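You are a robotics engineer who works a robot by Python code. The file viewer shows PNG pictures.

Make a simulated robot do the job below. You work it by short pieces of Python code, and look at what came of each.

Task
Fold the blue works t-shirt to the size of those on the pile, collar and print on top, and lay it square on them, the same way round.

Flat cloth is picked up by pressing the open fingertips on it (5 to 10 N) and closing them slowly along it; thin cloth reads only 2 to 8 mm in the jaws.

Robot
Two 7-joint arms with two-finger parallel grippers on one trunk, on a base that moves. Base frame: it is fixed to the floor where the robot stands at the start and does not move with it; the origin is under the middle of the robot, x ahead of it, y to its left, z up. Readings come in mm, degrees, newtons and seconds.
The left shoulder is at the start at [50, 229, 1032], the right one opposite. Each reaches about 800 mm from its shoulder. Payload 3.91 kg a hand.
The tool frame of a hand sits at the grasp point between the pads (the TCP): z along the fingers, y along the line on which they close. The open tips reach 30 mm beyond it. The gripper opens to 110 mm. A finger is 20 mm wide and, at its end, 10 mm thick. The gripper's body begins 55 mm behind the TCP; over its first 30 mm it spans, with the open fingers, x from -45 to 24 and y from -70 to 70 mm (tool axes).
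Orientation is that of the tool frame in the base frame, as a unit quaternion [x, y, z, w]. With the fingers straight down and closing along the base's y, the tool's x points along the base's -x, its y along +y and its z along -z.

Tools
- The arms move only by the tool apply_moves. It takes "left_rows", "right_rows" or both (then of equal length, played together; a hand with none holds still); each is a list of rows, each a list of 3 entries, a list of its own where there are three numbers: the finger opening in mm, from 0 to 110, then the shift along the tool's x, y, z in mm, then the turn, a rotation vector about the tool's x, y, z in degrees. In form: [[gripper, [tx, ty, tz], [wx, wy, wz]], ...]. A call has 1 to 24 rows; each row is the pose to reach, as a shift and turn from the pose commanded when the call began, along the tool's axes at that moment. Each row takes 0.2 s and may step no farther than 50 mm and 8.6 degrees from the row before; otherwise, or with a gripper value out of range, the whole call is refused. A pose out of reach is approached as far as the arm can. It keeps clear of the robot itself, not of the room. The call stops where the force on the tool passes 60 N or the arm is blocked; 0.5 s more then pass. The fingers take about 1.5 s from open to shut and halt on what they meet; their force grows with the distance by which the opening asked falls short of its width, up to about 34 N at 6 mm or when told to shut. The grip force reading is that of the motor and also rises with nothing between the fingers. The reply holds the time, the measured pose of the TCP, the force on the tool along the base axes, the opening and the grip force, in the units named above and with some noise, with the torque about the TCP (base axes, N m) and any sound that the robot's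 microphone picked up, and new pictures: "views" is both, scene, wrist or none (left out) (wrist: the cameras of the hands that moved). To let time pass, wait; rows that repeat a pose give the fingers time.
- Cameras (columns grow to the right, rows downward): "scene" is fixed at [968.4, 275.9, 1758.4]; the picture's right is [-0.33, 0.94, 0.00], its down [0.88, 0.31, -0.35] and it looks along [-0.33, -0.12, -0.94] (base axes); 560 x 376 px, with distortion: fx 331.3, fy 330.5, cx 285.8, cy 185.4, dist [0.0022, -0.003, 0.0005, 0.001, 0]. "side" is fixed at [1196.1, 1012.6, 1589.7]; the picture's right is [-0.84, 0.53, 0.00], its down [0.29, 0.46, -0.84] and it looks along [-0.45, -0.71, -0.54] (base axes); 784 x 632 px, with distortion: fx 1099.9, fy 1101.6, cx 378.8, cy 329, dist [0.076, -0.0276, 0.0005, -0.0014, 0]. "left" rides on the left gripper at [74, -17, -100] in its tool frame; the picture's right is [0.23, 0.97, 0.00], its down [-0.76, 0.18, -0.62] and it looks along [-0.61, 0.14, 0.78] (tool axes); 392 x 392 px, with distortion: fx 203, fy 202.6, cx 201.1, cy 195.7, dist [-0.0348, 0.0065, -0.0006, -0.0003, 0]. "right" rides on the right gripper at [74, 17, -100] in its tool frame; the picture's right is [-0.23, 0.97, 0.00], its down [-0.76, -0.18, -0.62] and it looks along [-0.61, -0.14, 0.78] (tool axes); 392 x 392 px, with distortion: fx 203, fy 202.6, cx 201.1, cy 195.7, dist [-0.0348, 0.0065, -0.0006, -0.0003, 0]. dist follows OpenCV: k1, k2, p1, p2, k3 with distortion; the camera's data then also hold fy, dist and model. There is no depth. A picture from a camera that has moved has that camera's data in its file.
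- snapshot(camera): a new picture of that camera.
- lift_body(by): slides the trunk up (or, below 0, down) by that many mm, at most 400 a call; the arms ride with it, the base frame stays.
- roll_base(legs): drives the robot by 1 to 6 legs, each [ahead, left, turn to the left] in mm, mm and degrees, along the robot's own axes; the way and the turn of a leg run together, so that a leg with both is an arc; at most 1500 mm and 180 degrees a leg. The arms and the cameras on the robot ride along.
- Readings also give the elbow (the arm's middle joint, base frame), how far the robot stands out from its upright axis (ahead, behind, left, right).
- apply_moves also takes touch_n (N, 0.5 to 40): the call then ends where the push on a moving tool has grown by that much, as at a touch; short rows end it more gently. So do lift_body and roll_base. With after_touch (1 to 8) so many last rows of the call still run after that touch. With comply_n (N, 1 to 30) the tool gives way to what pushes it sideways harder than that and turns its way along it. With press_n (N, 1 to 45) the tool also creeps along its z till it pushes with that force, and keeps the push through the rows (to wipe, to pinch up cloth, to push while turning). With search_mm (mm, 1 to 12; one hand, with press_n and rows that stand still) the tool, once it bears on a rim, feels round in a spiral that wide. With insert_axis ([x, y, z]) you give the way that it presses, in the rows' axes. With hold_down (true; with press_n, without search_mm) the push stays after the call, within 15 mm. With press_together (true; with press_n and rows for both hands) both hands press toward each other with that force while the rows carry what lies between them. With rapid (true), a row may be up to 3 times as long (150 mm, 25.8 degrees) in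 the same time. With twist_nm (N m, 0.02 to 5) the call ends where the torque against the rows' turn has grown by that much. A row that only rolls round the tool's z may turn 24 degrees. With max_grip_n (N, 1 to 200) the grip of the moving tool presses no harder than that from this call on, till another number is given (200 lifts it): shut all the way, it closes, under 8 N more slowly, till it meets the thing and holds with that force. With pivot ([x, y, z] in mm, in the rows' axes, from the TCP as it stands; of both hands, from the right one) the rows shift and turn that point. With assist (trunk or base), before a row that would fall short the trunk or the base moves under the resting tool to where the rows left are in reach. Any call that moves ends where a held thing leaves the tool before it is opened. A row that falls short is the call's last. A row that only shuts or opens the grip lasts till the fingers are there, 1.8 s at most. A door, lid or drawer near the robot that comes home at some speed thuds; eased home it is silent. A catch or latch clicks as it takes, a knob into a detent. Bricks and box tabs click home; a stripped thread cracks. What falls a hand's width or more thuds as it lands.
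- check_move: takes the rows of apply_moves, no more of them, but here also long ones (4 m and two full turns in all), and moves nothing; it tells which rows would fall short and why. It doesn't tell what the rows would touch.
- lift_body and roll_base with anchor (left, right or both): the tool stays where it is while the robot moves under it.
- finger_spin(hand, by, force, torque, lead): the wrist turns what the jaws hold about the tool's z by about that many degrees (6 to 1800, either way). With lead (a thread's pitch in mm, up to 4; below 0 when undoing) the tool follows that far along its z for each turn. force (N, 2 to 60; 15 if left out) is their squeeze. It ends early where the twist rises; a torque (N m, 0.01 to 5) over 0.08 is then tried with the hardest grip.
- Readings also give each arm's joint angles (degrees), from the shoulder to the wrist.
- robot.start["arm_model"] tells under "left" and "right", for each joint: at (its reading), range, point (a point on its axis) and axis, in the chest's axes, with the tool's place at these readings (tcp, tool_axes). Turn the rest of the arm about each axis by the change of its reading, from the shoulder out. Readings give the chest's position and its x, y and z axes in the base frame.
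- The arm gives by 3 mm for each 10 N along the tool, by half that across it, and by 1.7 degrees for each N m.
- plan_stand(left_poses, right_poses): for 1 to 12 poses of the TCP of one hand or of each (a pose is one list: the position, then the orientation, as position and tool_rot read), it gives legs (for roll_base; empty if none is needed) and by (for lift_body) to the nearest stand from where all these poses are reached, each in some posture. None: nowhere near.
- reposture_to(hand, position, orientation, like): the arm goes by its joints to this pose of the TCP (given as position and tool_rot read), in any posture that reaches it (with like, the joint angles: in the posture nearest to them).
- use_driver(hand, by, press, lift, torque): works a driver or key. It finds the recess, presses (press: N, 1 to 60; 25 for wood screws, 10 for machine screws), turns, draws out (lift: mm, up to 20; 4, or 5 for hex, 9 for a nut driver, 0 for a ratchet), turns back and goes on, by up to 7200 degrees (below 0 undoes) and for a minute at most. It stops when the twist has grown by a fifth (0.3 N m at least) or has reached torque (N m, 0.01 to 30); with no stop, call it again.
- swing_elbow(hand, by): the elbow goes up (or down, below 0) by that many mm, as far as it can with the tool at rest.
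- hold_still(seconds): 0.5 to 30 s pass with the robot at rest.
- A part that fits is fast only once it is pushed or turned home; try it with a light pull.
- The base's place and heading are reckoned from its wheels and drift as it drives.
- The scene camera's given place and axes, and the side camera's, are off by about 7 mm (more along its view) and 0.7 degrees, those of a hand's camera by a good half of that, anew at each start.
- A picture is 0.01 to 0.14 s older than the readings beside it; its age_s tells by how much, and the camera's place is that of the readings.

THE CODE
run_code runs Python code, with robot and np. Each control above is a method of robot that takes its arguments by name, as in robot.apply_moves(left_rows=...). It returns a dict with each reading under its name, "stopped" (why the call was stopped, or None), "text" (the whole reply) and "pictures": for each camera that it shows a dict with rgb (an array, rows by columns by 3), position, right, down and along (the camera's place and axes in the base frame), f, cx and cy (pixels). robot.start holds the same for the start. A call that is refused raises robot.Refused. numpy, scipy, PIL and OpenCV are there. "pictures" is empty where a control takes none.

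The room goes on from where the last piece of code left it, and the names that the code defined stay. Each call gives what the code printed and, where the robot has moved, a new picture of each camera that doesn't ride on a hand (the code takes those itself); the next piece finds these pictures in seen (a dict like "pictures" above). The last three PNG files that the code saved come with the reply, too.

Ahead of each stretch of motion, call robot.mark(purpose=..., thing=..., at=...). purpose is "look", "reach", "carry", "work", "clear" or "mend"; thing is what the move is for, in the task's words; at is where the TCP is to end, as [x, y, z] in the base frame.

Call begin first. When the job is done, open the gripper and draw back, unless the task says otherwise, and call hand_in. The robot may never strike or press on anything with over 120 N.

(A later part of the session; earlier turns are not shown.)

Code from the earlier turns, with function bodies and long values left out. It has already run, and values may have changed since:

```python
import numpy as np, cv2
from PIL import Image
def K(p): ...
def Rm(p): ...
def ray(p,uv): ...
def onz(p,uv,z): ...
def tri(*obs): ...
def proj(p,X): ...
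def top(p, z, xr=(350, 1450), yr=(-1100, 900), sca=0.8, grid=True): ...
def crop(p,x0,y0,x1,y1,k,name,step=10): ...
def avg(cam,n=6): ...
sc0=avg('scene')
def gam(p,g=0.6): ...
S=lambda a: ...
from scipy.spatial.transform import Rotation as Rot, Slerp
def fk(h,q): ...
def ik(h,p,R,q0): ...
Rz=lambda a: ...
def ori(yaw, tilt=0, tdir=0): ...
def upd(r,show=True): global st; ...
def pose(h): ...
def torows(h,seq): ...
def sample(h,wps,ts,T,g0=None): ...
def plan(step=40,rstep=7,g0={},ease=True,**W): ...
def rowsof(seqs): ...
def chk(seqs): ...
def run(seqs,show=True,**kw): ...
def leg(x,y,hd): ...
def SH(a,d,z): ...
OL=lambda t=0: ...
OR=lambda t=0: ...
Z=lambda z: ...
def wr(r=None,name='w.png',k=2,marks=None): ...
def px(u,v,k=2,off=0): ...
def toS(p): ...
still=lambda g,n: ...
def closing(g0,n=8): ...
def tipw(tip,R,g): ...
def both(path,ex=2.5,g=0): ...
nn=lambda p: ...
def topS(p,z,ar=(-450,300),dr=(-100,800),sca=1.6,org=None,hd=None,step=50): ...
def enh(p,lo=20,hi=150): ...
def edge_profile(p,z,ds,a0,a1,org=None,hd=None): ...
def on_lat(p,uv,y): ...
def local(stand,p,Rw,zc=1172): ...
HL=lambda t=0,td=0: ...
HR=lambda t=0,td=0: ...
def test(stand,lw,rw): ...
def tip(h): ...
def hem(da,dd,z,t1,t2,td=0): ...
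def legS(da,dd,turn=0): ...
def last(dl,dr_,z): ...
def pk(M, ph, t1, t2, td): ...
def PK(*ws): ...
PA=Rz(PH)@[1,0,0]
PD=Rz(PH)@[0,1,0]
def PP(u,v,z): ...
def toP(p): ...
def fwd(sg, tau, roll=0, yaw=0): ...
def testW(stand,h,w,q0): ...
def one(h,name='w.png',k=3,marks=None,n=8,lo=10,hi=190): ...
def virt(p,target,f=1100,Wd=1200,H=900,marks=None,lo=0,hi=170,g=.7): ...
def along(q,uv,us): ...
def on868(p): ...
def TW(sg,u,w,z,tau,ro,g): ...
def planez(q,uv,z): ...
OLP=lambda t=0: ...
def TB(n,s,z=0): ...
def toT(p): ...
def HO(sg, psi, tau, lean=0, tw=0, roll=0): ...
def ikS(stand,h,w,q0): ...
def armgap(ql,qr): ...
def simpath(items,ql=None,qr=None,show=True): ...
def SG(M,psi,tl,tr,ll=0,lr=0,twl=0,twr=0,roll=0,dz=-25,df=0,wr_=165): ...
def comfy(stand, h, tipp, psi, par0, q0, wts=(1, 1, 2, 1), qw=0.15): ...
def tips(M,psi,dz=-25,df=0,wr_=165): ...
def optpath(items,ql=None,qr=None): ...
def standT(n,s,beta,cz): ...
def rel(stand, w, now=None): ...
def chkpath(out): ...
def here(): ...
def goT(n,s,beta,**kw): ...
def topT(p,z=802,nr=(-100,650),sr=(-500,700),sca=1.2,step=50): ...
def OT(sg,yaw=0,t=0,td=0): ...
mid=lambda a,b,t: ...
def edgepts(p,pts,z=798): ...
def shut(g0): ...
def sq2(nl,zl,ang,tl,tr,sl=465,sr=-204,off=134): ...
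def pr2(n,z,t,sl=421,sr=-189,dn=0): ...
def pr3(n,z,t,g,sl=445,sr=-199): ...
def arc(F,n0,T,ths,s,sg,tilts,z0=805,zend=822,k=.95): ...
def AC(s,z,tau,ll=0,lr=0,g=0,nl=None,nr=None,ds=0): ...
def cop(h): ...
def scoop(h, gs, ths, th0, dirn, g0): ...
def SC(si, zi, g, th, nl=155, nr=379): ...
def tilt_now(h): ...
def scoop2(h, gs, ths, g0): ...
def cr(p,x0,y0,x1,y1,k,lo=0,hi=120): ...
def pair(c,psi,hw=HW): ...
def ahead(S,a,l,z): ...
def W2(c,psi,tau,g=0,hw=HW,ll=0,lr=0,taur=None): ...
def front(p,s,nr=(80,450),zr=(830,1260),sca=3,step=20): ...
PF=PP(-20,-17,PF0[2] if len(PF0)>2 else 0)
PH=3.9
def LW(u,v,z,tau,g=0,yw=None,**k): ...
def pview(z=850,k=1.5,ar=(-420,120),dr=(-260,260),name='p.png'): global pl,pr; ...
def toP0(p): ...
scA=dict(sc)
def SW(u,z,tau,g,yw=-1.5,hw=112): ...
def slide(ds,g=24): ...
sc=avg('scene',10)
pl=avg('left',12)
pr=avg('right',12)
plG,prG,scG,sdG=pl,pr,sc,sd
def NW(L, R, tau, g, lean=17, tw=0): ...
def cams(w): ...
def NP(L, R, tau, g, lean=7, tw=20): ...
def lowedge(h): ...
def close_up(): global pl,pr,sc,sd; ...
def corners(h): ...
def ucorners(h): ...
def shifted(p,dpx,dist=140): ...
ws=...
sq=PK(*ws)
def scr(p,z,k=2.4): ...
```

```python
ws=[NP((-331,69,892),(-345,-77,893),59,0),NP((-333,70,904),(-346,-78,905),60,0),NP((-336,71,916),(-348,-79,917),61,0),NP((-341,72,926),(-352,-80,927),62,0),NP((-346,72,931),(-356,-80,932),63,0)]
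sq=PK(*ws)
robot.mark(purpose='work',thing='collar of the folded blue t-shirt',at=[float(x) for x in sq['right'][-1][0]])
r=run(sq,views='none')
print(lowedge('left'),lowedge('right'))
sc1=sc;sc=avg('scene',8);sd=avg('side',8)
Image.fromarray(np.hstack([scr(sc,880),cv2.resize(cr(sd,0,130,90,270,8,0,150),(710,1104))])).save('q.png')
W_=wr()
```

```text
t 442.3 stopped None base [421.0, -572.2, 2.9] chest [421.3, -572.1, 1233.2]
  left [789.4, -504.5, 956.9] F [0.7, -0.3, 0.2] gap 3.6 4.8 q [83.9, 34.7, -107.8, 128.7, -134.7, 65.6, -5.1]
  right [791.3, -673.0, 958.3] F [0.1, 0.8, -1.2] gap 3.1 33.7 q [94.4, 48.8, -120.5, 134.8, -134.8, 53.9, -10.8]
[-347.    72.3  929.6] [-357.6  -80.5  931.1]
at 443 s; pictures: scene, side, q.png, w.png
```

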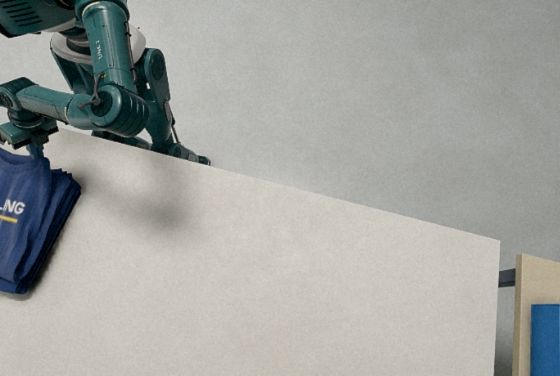

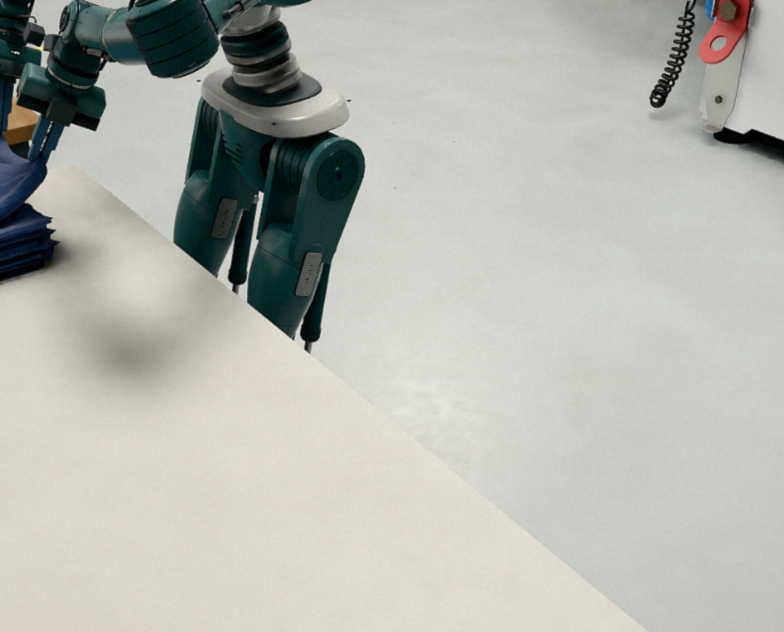

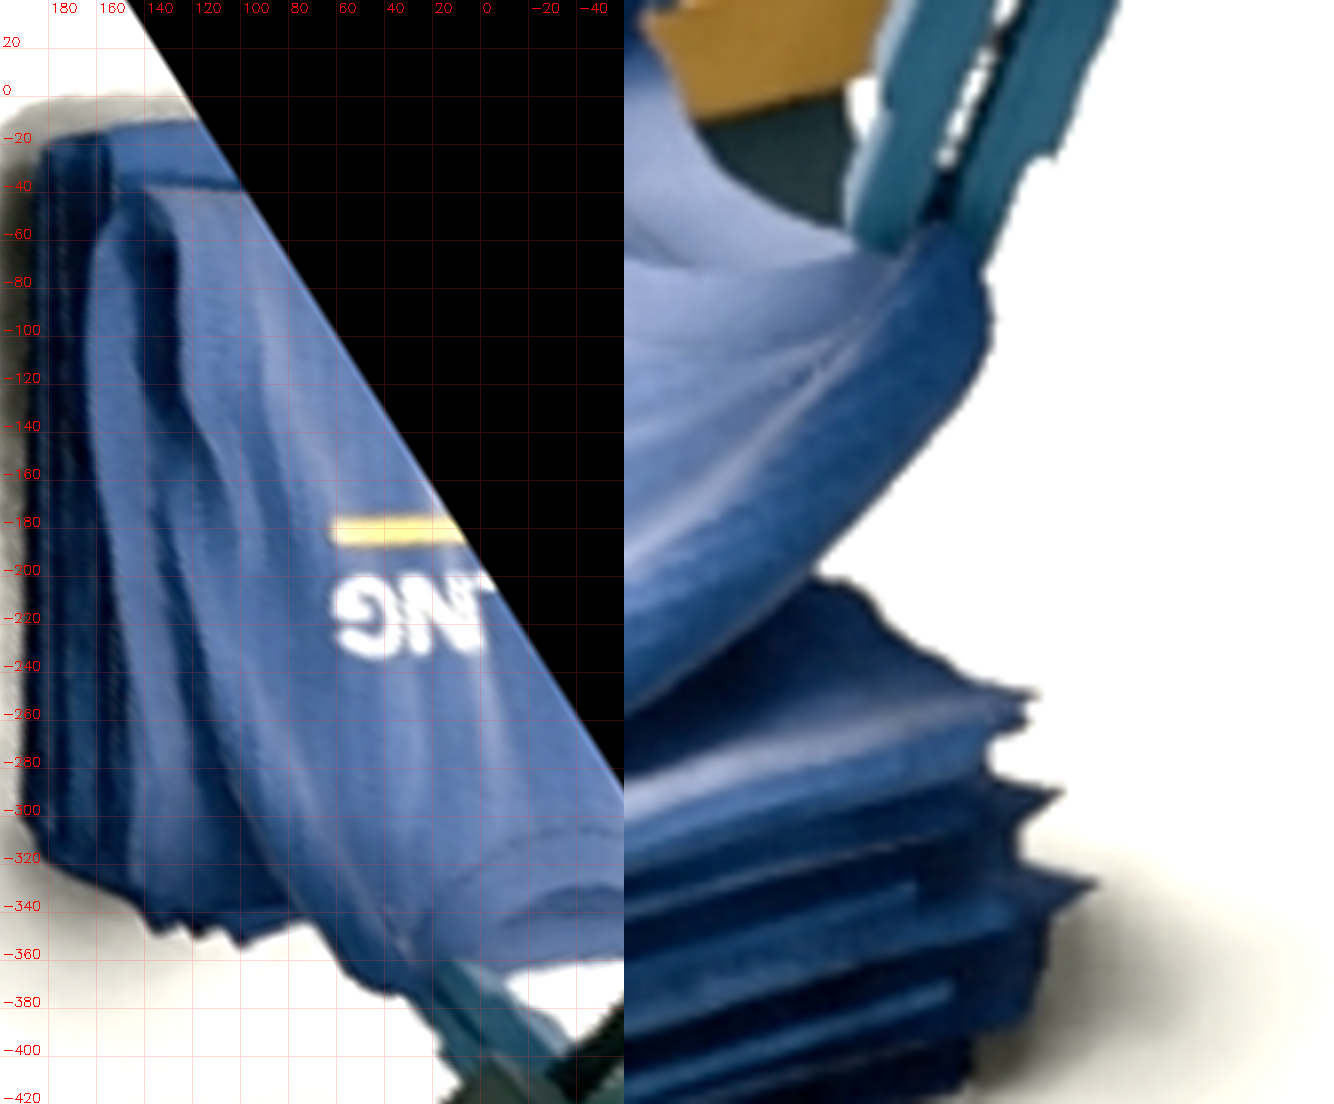

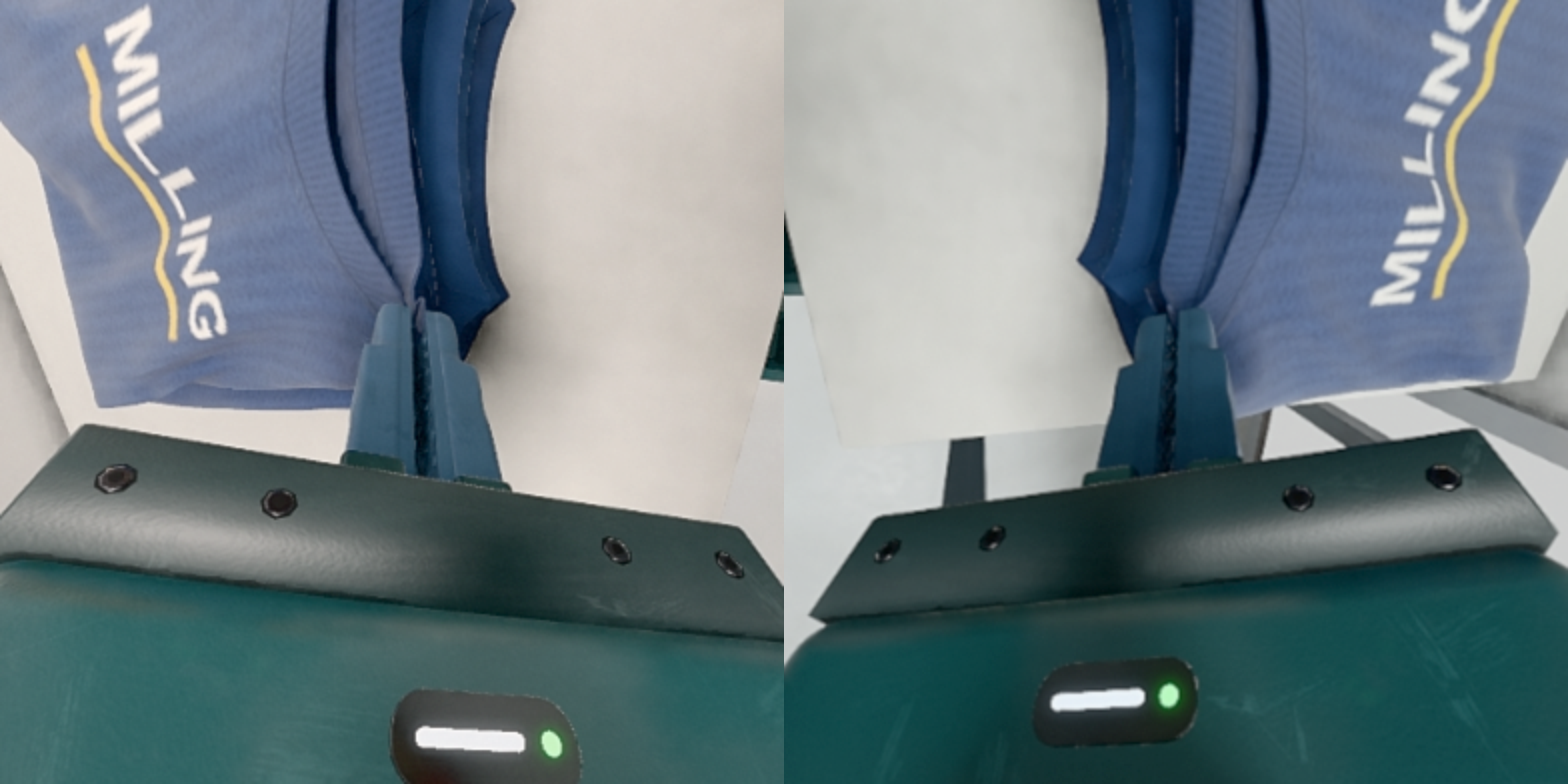

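```python
ws=[NP((-353,72,930),(-363,-80,931),64,0),NP((-360,72,922),(-369,-80,923),65,0),NP((-365,72,909),(-374,-80,910),66,0),NP((-368,72,894),(-377,-80,895),66,0),NP((-369,72,881),(-378,-80,882),66,0),NP((-369,72,873),(-378,-80,874),66,0)]
sq=PK(*ws);chk(sq)
robot.mark(purpose='work',thing='collar of the folded blue t-shirt',at=[float(x) for x in sq['right'][-1][0]])
r=run(sq,views='none')
print(lowedge('left'),lowedge('right'))
sc=avg('scene',8);sd=avg('side',8)
Image.fromarray(np.hstack([scr(sc,880),cv2.resize(cr(sd,0,130,90,270,8,0,150),(710,1104))])).save('q.png')
W_=wr()
```

```text
6 rows: every row is in reach
t 444.3 stopped None base [421.0, -572.2, 2.9] chest [421.2, -572.0, 1233.0]
  left [767.4, -506.3, 899.8] F [0.9, -0.3, 1.2] gap 3.8 6.0 q [77.2, 32.2, -112.6, 125.7, -142.0, 64.2, -1.9]
  right [771.5, -674.0, 902.1] F [0.4, 0.8, -0.5] gap 3.1 34.4 q [86.5, 45.6, -124.0, 131.5, -143.3, 53.3, -6.3]
[-370.4   72.7  871.9] [-378.7  -80.7  874.2]
at 444 s; pictures: scene, side, q.png, w.png
```

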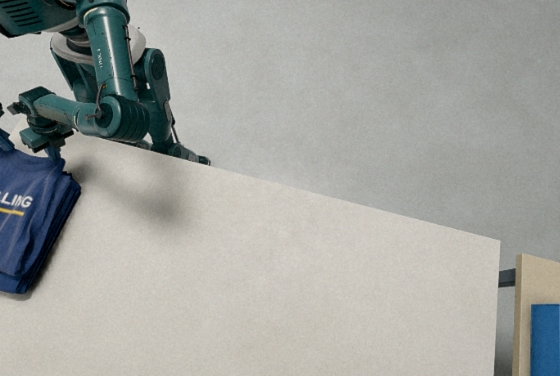

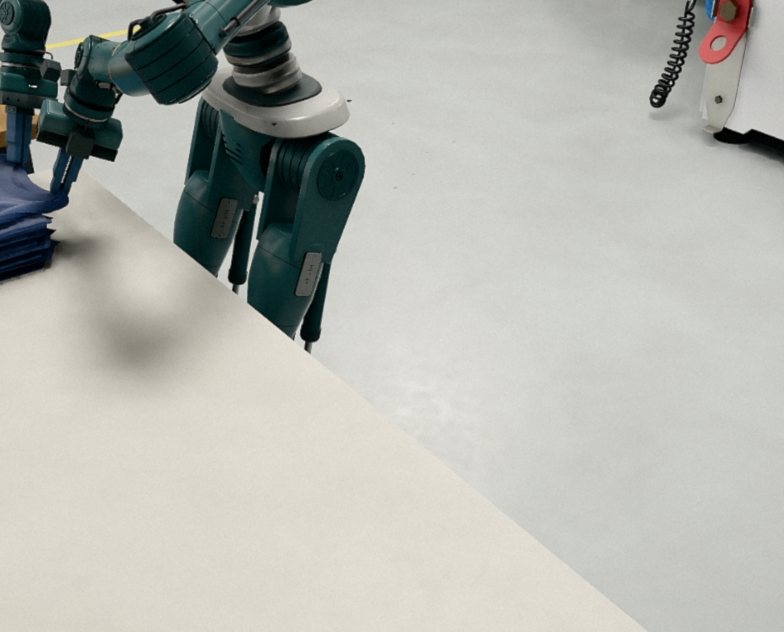

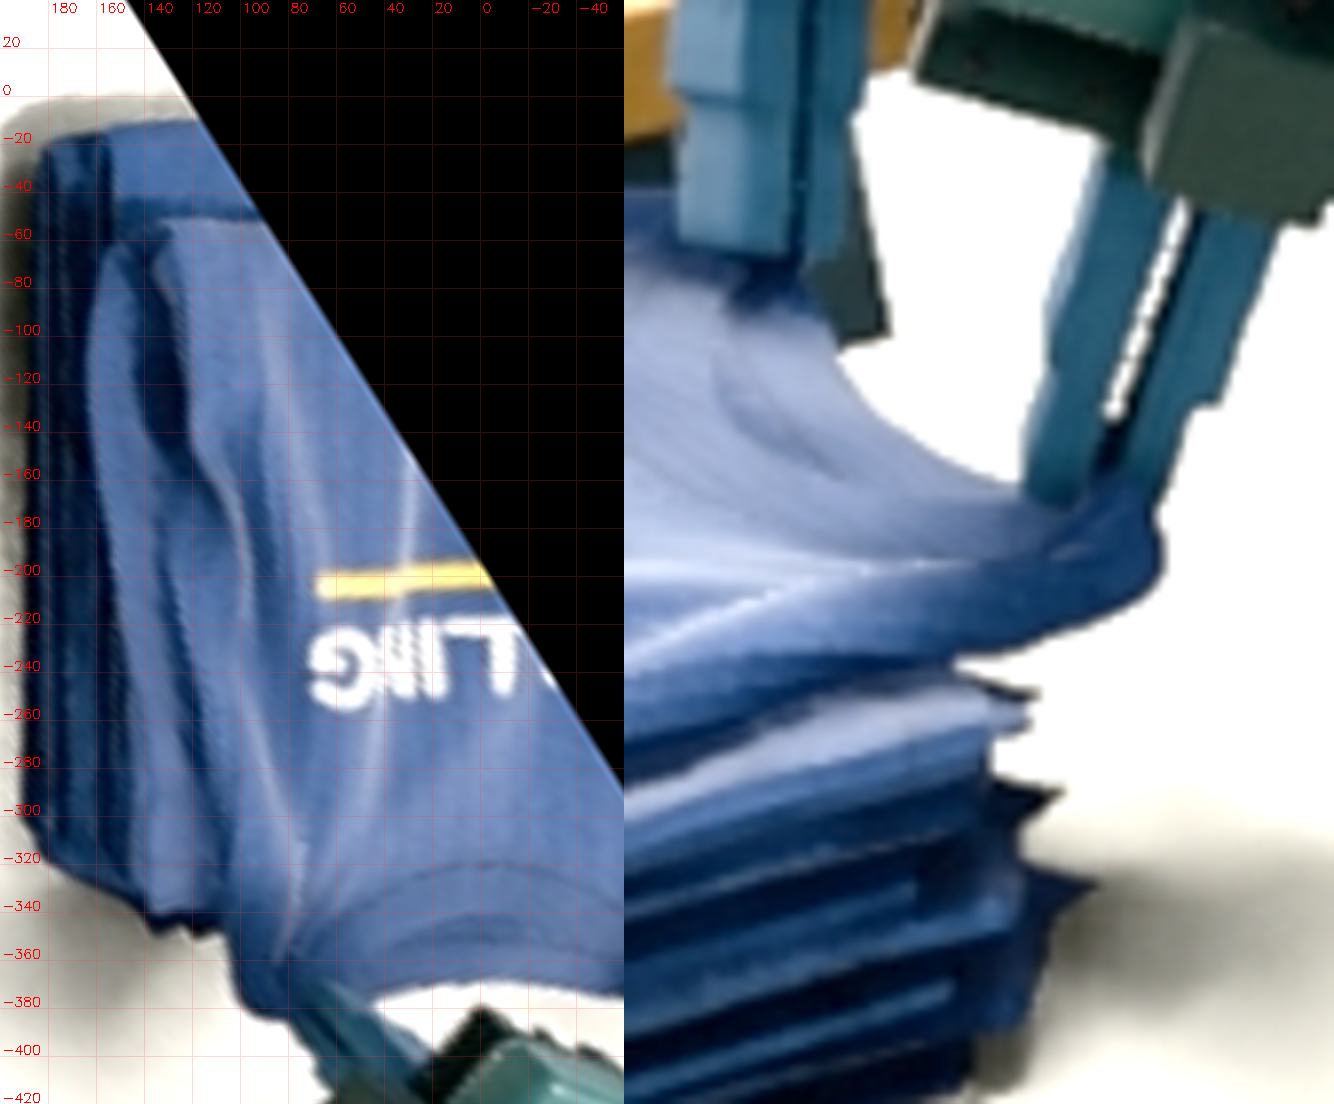

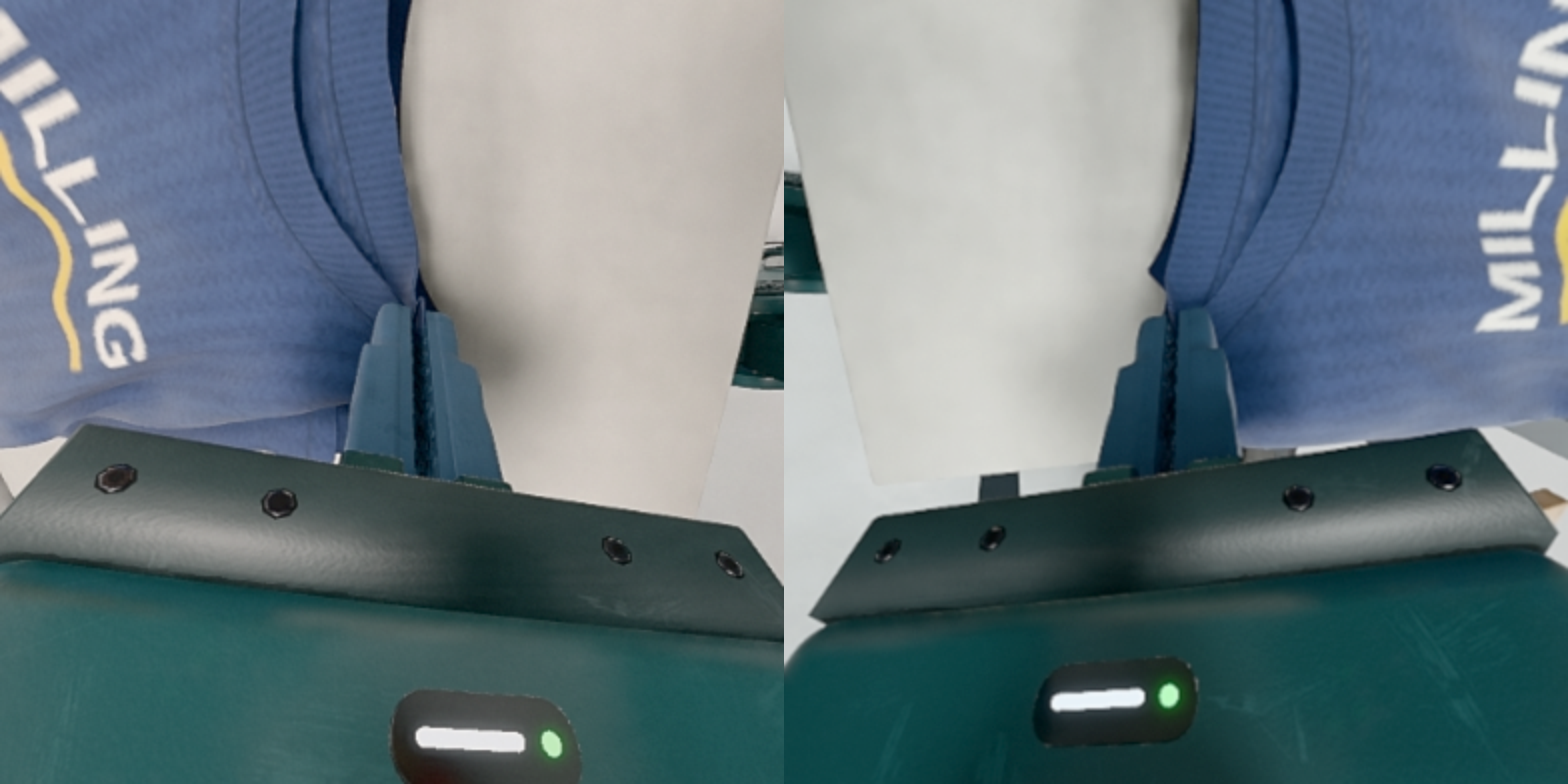

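```python
ws=[NP((-371,72,872),(-379,-80,873),66,22),NP((-374,73,870),(-382,-81,871),66,26),NP((-383,77,869),(-391,-85,870),68,28),NP((-395,83,869),(-402,-91,870),71,28),NP((-407,90,873),(-413,-98,874),75,28),NP((-413,96,888),(-418,-104,889),79,30),NP((-412,102,912),(-416,-110,913),82,32)]
sq1=PK(*ws);chk(sq1)
def SS(sg,u,v,z,tilt,roll,g,yaw=0):
    # closing across the pile; tilt forward, fingers leaning inward by roll
    R_=ori(PH+yaw,tilt,PH);R_=R_@Rot.from_euler('x',-sg*roll,degrees=True).as_matrix()
    if (R_[:,2]@PD)*sg*roll>0: R_=ori(PH+yaw,tilt,PH)@Rot.from_euler('x',sg*roll,degrees=True).as_matrix()
    return tipw(PP(u,v,z),R_,g)
def S2W(u,v,z,tilt,roll,g,yaw=0,vr=None): return (SS(1,u,v,z,tilt,roll,g,yaw),SS(-1,u,-(v if vr is None else vr),z,tilt,roll,g,-yaw))
ws2=[S2W(-370,125,975,8,10,38,yaw=55),S2W(-280,140,1030,10,10,46,yaw=25),S2W(-200,145,1040,14,12,52),S2W(-112,145,920,16,14,52),S2W(-110,140,864,16,14,52),S2W(-110,125,862,16,22,0),S2W(-70,130,868,25,22,0)]
for w in ws2[2:4]: print(toP(PF+100*w[0][1][:,2]).round(),toP(PF+100*w[1][1][:,2]).round(),cams(w))
simpath([(here(),)+w for w in ws+ws2]);print(robot.check_move(**rowsof(PK(*(ws+ws2))))['text'])
```

```text
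7 rows: every row is in reach
[ 24. -21. -95.] [ 24.  21. -95.] (array([-303.,  156., 1149.]), array([-303., -155., 1149.]), 311)
[ 27. -24. -93.] [ 27.  24. -93.] (array([-219.,  161., 1025.]), array([-219., -159., 1025.]), 320)
[ 421 -572    3 1233] L [  77   32 -110  125 -140   65   -4] 0.0 R [  79   47 -115  130 -141   57  -13] 0.0 gap 160
[ 421 -572    3 1233] L [  75   33 -109  125 -141   65   -5] 0.0 R [  75   49 -110  130 -141   59  -16] 0.0 gap 161
[ 421 -572    3 1233] L [  75   33 -108  125 -138   66   -6] 0.0 R [  72   50 -107  131 -139   61  -18] 0.0 gap 168
[ 421 -572    3 1233] L [  74   34 -108  126 -135   67   -7] 0.0 R [  71   51 -105  132 -135   63  -21] 0.0 gap 179
[ 421 -572    3 1233] L [  74   35 -106  127 -130   69   -9] 0.0 R [  71   51 -103  132 -129   65  -23] 0.0 gap 191
[ 421 -572    3 1233] L [  76   35 -104  127 -122   71  -12] 0.0 R [  73   52 -101  132 -121   68  -26] 0.0 gap 201
[ 421 -572    3 1233] L [  79   36 -101  127 -114   73  -15] 0.0 R [  76   52  -98  131 -113   72  -29] 0.0 gap 211
[ 421 -572    3 1233] L [  89   40 -100  134 -115   79  -27] 0.0 R [  85   55  -96  137 -115   77  -42] 0.0 gap 256
[ 421 -572    3 1233] L [ 95  43 -94 117 -99  75 -79] 0.0 R [ 91  53 -90 117 -98  76 -92] 0.0 gap 289
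[ 421 -572    3 1233] L [  93   39  -92   98  -93   73 -121] 0.0 R [  91   46  -88   97  -92   74 -131] 0.0 gap 302
[ 421 -572    3 1233] L [  80   29  -94   71  -96   58 -137] 0.0 R [  79   33  -91   69  -94   59 -148] 0.0 gap 305
[ 421 -572    3 1233] L [  75   25  -96   65  -97   52 -139] 0.0 R [  74   30  -93   63  -94   53 -150] 0.0 gap 295
[ 421 -572    3 1233] L [  72   26  -91   63  -91   49 -148] 0.0 R [  70   30  -86   60  -88   52 -159] 0.0 gap 272
[ 421 -572    3 1233] L [  72   24  -92   59  -94   41 -151] 0.0 R [  69   28  -85   56  -90   44 -164] 0.0 gap 282
every row is in reach
at 444 s; pictures: scene, side
```

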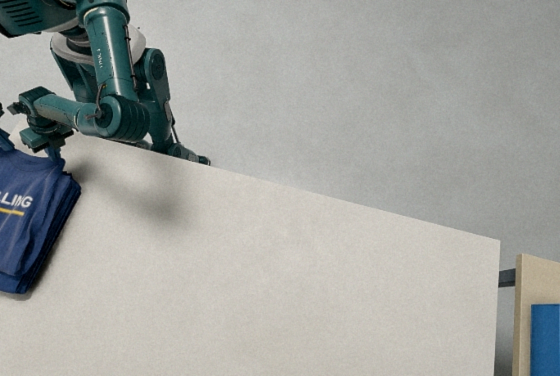

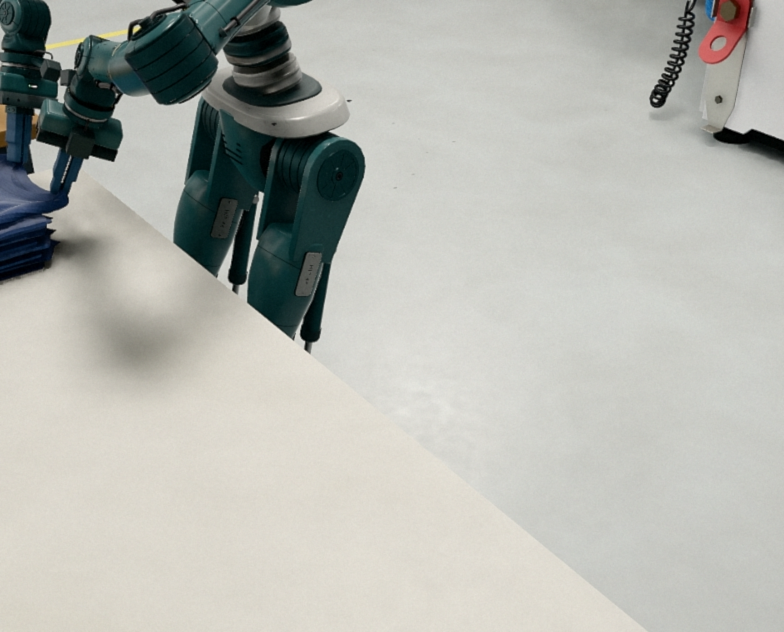

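```python
def SS(sg,u,v,z,tilt,roll,g,yaw=180):
    # closing across the pile; tilt forward, fingers leaning inward by roll
    T_=Rot.from_rotvec(-PD*np.radians(tilt)).as_matrix()@Rot.from_rotvec(-PA*np.radians(sg*roll)).as_matrix()
    return tipw(PP(u,v,z),T_@ori(PH+sg*yaw),g)
def S2W(u,v,z,tilt,roll,g,yaw=180,vr=None): return (SS(1,u,v,z,tilt,roll,g,yaw),SS(-1,u,-(v if vr is None else vr),z,tilt,roll,g,yaw))
ws2=[S2W(-375,125,975,8,11,38,yaw=102),S2W(-290,138,1030,10,11,46,yaw=140),S2W(-190,145,1030,14,12,52),S2W(-112,145,920,16,14,52),S2W(-110,140,864,16,14,52),S2W(-110,125,862,16,22,0),S2W(-70,130,868,25,22,0)]
for w in ws2[:4]: print(toP(PF+100*w[0][1][:,2]).round(),toP(PF+100*w[1][1][:,2]).round(),cams(w))
simpath([(here(),)+w for w in ws+ws2]);t=robot.check_move(**rowsof(PK(*(ws+ws2))))['text'];print(t)
if 'every row' in t:
    robot.mark(purpose='clear',thing='collar of the folded blue t-shirt',at=[float(x) for x in sq1['right'][-1][0]])
    r=run(sq1,views='none')
    sq=plan(step=35,rstep=7.5,g0={'left':32,'right':32},**PK(*ws2[:3]));print(len(sq['left']),min(cams((a,b))[2] for a,b in zip(sq['left'],sq['right'])))
    robot.mark(purpose='reach',thing='sides of the folded blue t-shirt',at=[float(x) for x in sq['right'][-1][0]])
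    r=run(sq,views='none')
    sc=avg('scene',8);sd=avg('side',8)
    Image.fromarray(np.hstack([scr(sc,880),cv2.resize(cr(sd,0,130,90,270,8,0,150),(710,1104))])).save('q.png')
    W_=wr()
    pview(880,2.0,(-440,40),(-200,200))
```

```text
[ 14. -19. -97.] [ 14.  19. -97.] (array([-363.,   82., 1119.]), array([-362.,  -82., 1119.]), 164)
[ 17. -19. -97.] [ 17.  19. -97.] (array([-247.,  128., 1174.]), array([-246., -129., 1174.]), 258)
[ 24. -21. -95.] [ 24.  21. -95.] (array([-148.,  188., 1168.]), array([-148., -189., 1168.]), 377)
[ 27. -24. -93.] [ 27.  24. -93.] (array([ -74.,  192., 1058.]), array([ -75., -193., 1058.]), 386)
[ 421 -572    3 1233] L [  77   32 -110  125 -140   65   -4] 0.0 R [  79   47 -115  130 -141   57  -13] 0.0 gap 160
[ 421 -572    3 1233] L [  75   33 -109  125 -141   65   -5] 0.0 R [  75   49 -110  130 -141   59  -16] 0.0 gap 161
[ 421 -572    3 1233] L [  75   33 -108  125 -138   66   -6] 0.0 R [  72   50 -107  131 -139   61  -18] 0.0 gap 168
[ 421 -572    3 1233] L [  74   34 -108  126 -135   67   -7] 0.0 R [  71   51 -105  132 -135   63  -21] 0.0 gap 179
[ 421 -572    3 1233] L [  74   35 -106  127 -130   69   -9] 0.0 R [  71   51 -103  132 -129   65  -23] 0.0 gap 191
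[ 421 -572    3 1233] L [  76   35 -104  127 -122   71  -12] 0.0 R [  73   52 -101  132 -121   68  -26] 0.0 gap 201
[ 421 -572    3 1233] L [  79   36 -101  127 -114   73  -15] 0.0 R [  76   52  -98  131 -113   72  -29] 0.0 gap 211
[ 421 -572    3 1233] L [  83   45  -93  131 -106   76   10] 0.0 R [  81   58  -91  132 -103   74   -5] 0.0 gap 261
[ 421 -572    3 1233] L [ 89  44 -87 116 -96  79  33] 0.0 R [ 88  53 -86 116 -93  78  21] 0.0 gap 287
[ 421 -572    3 1233] L [ 88  38 -86  96 -97  75  58] 0.0 R [ 87  45 -85  95 -94  75  47] 0.0 gap 302
[ 421 -572    3 1233] L [  77   29  -88   71 -100   61   42] 0.0 R [ 76  33 -87  69 -96  61  32] 0.0 gap 305
[ 421 -572    3 1233] L [  72   25  -90   65 -102   55   40] 0.0 R [ 71  30 -88  63 -97  56  29] 0.0 gap 295
[ 421 -572    3 1233] L [ 69  26 -85  63 -96  51  32] 0.0 R [ 68  30 -83  60 -90  53  20] 0.0 gap 272
[ 421 -572    3 1233] L [ 69  24 -85  59 -99  44  29] 0.0 R [ 67  28 -82  55 -92  46  15] 0.0 gap 282
every row is in reach
t 446.3 stopped None base [421.0, -572.2, 2.9] chest [421.1, -572.0, 1234.6]
  left [744.9, -485.9, 944.7] F [0.7, -0.1, 0.4] gap 32.4 0.1 q [85.6, 34.7, -107.7, 126.7, -111.4, 67.5, -13.1]
  right [756.2, -696.5, 945.0] F [-0.1, 0.5, -0.9] gap 32.0 0.1 q [99.3, 46.2, -123.9, 131.5, -109.1, 56.2, -22.3]
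16 102
t 450.0 stopped None base [421.0, -572.2, 2.9] chest [421.2, -572.1, 1232.7]
  left [943.2, -421.7, 1057.8] F [0.2, 0.0, 0.3] gap 50.4 0.1 q [92.9, 38.1, -93.0, 95.8, -93.6, 71.1, 58.3]
  right [967.0, -723.5, 1057.7] F [0.1, 0.5, -0.7] gap 50.0 0.0 q [106.2, 43.1, -111.8, 94.5, -80.6, 60.3, 46.0]
at 450 s; pictures: scene, side, q.png, w.png, p.png
```

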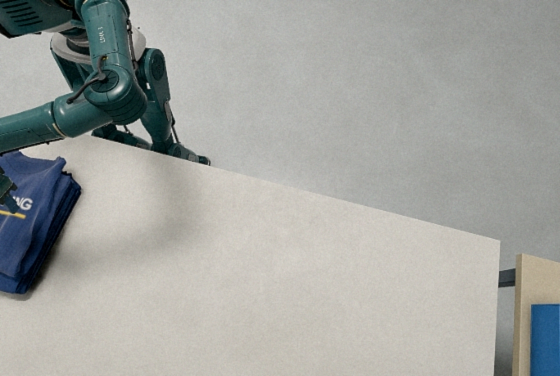

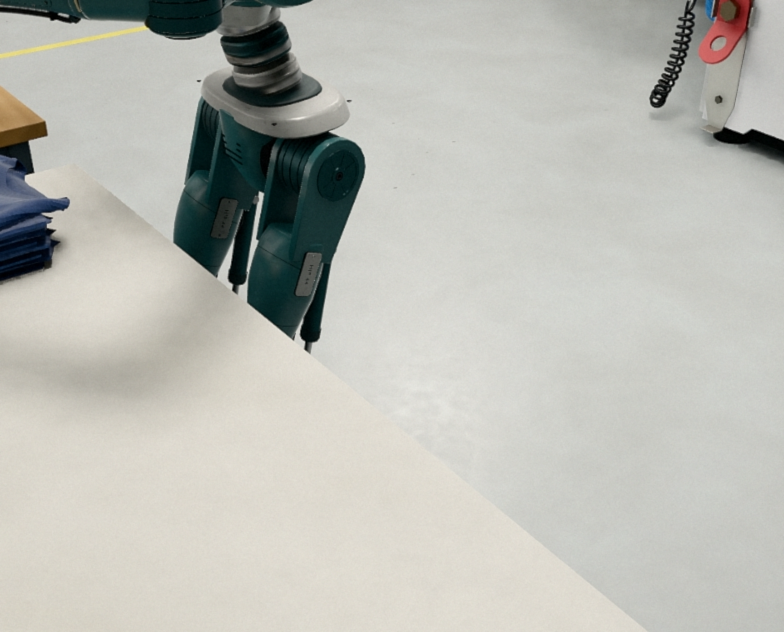

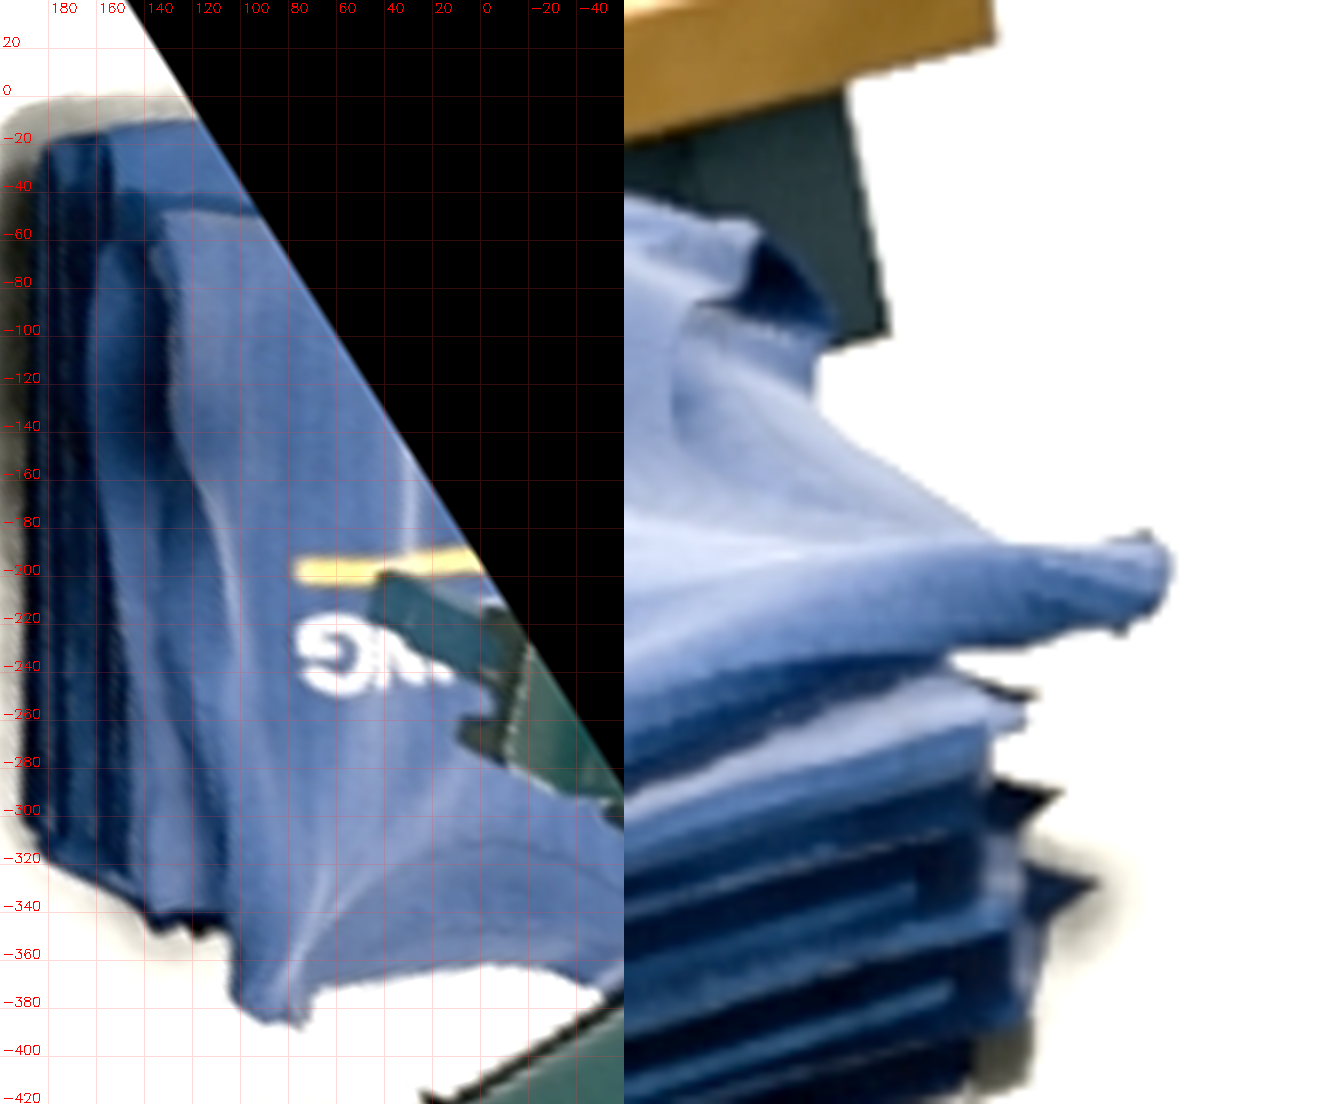

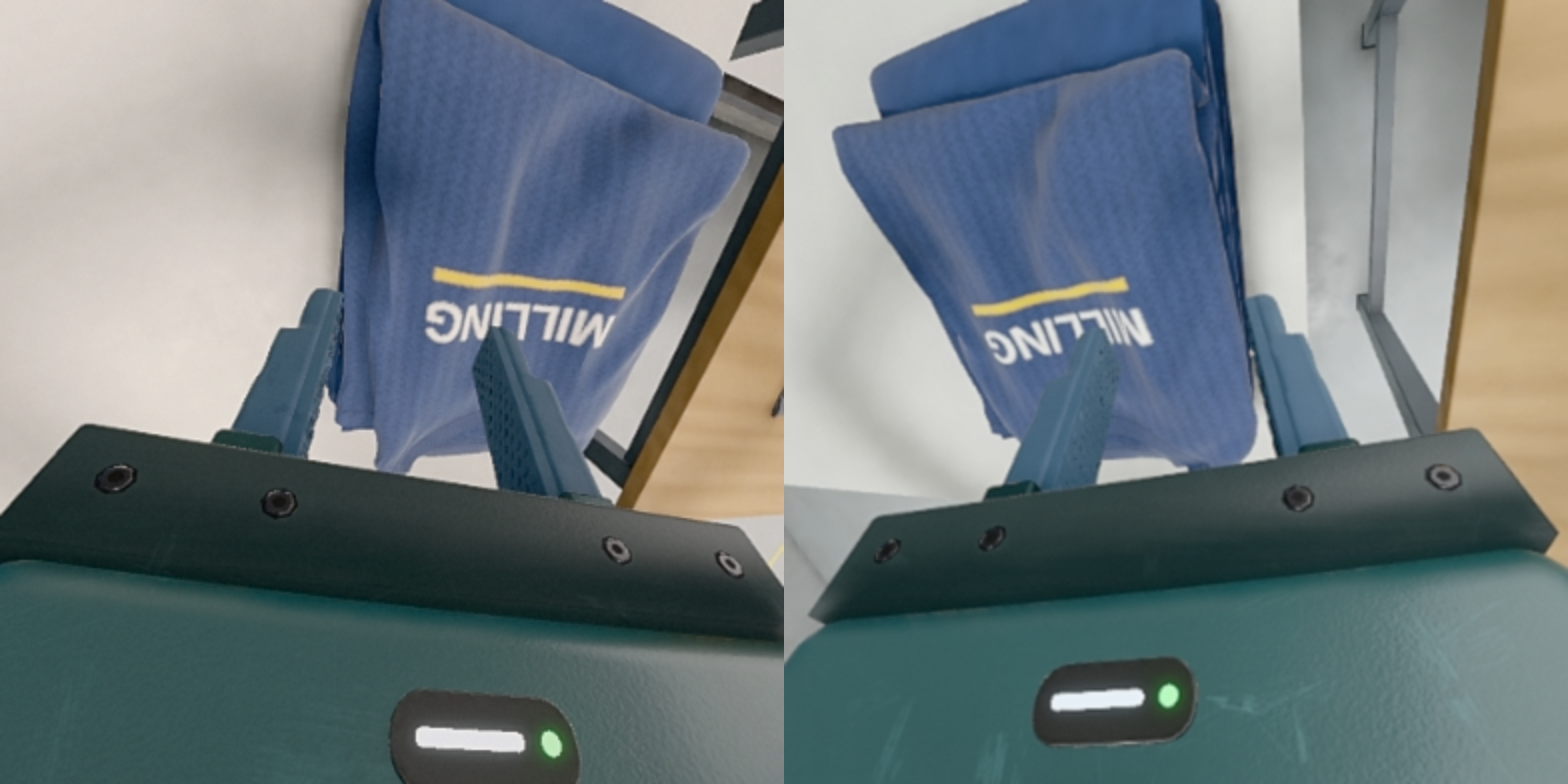

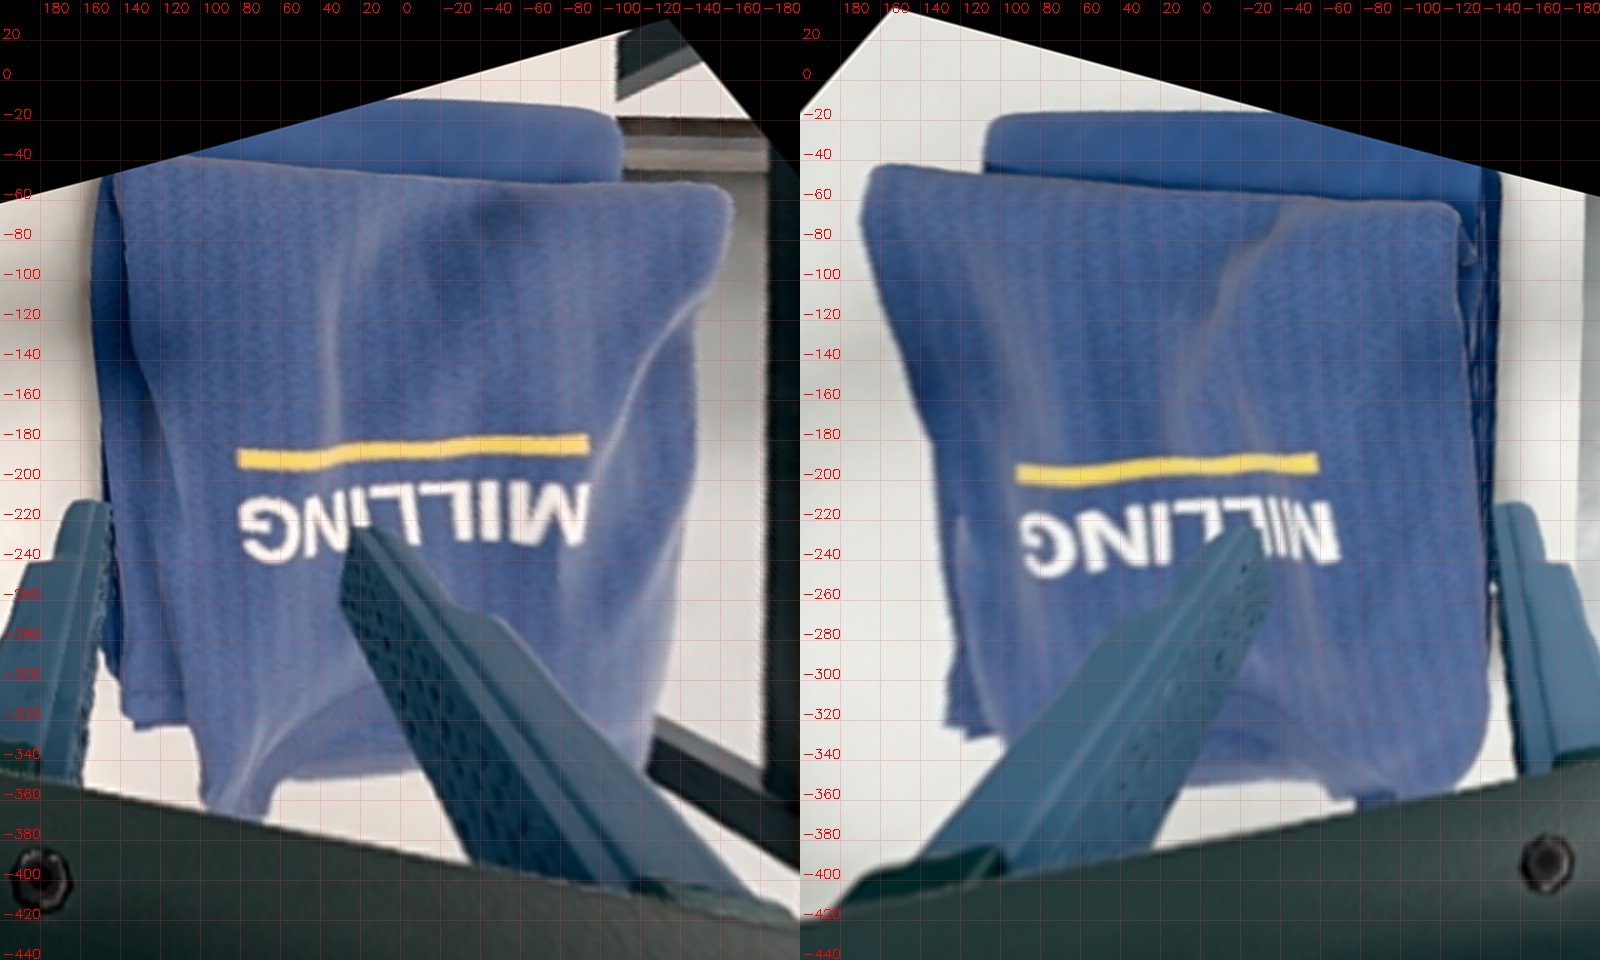

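```python
plS,prS,scS,sdS=pl,pr,sc,sd
Image.fromarray(topT(enh(sc0,0,200),802,(-50,800),(-500,700),1.3,50)).save('a.png')
crop(enh(pl,20,200),150,0,392,260,5,'b.png',20);crop(enh(pr,20,200),10,0,260,260,5,'c.png',20)
```

```text
at 450 s; pictures: a.png, b.png, c.png
```

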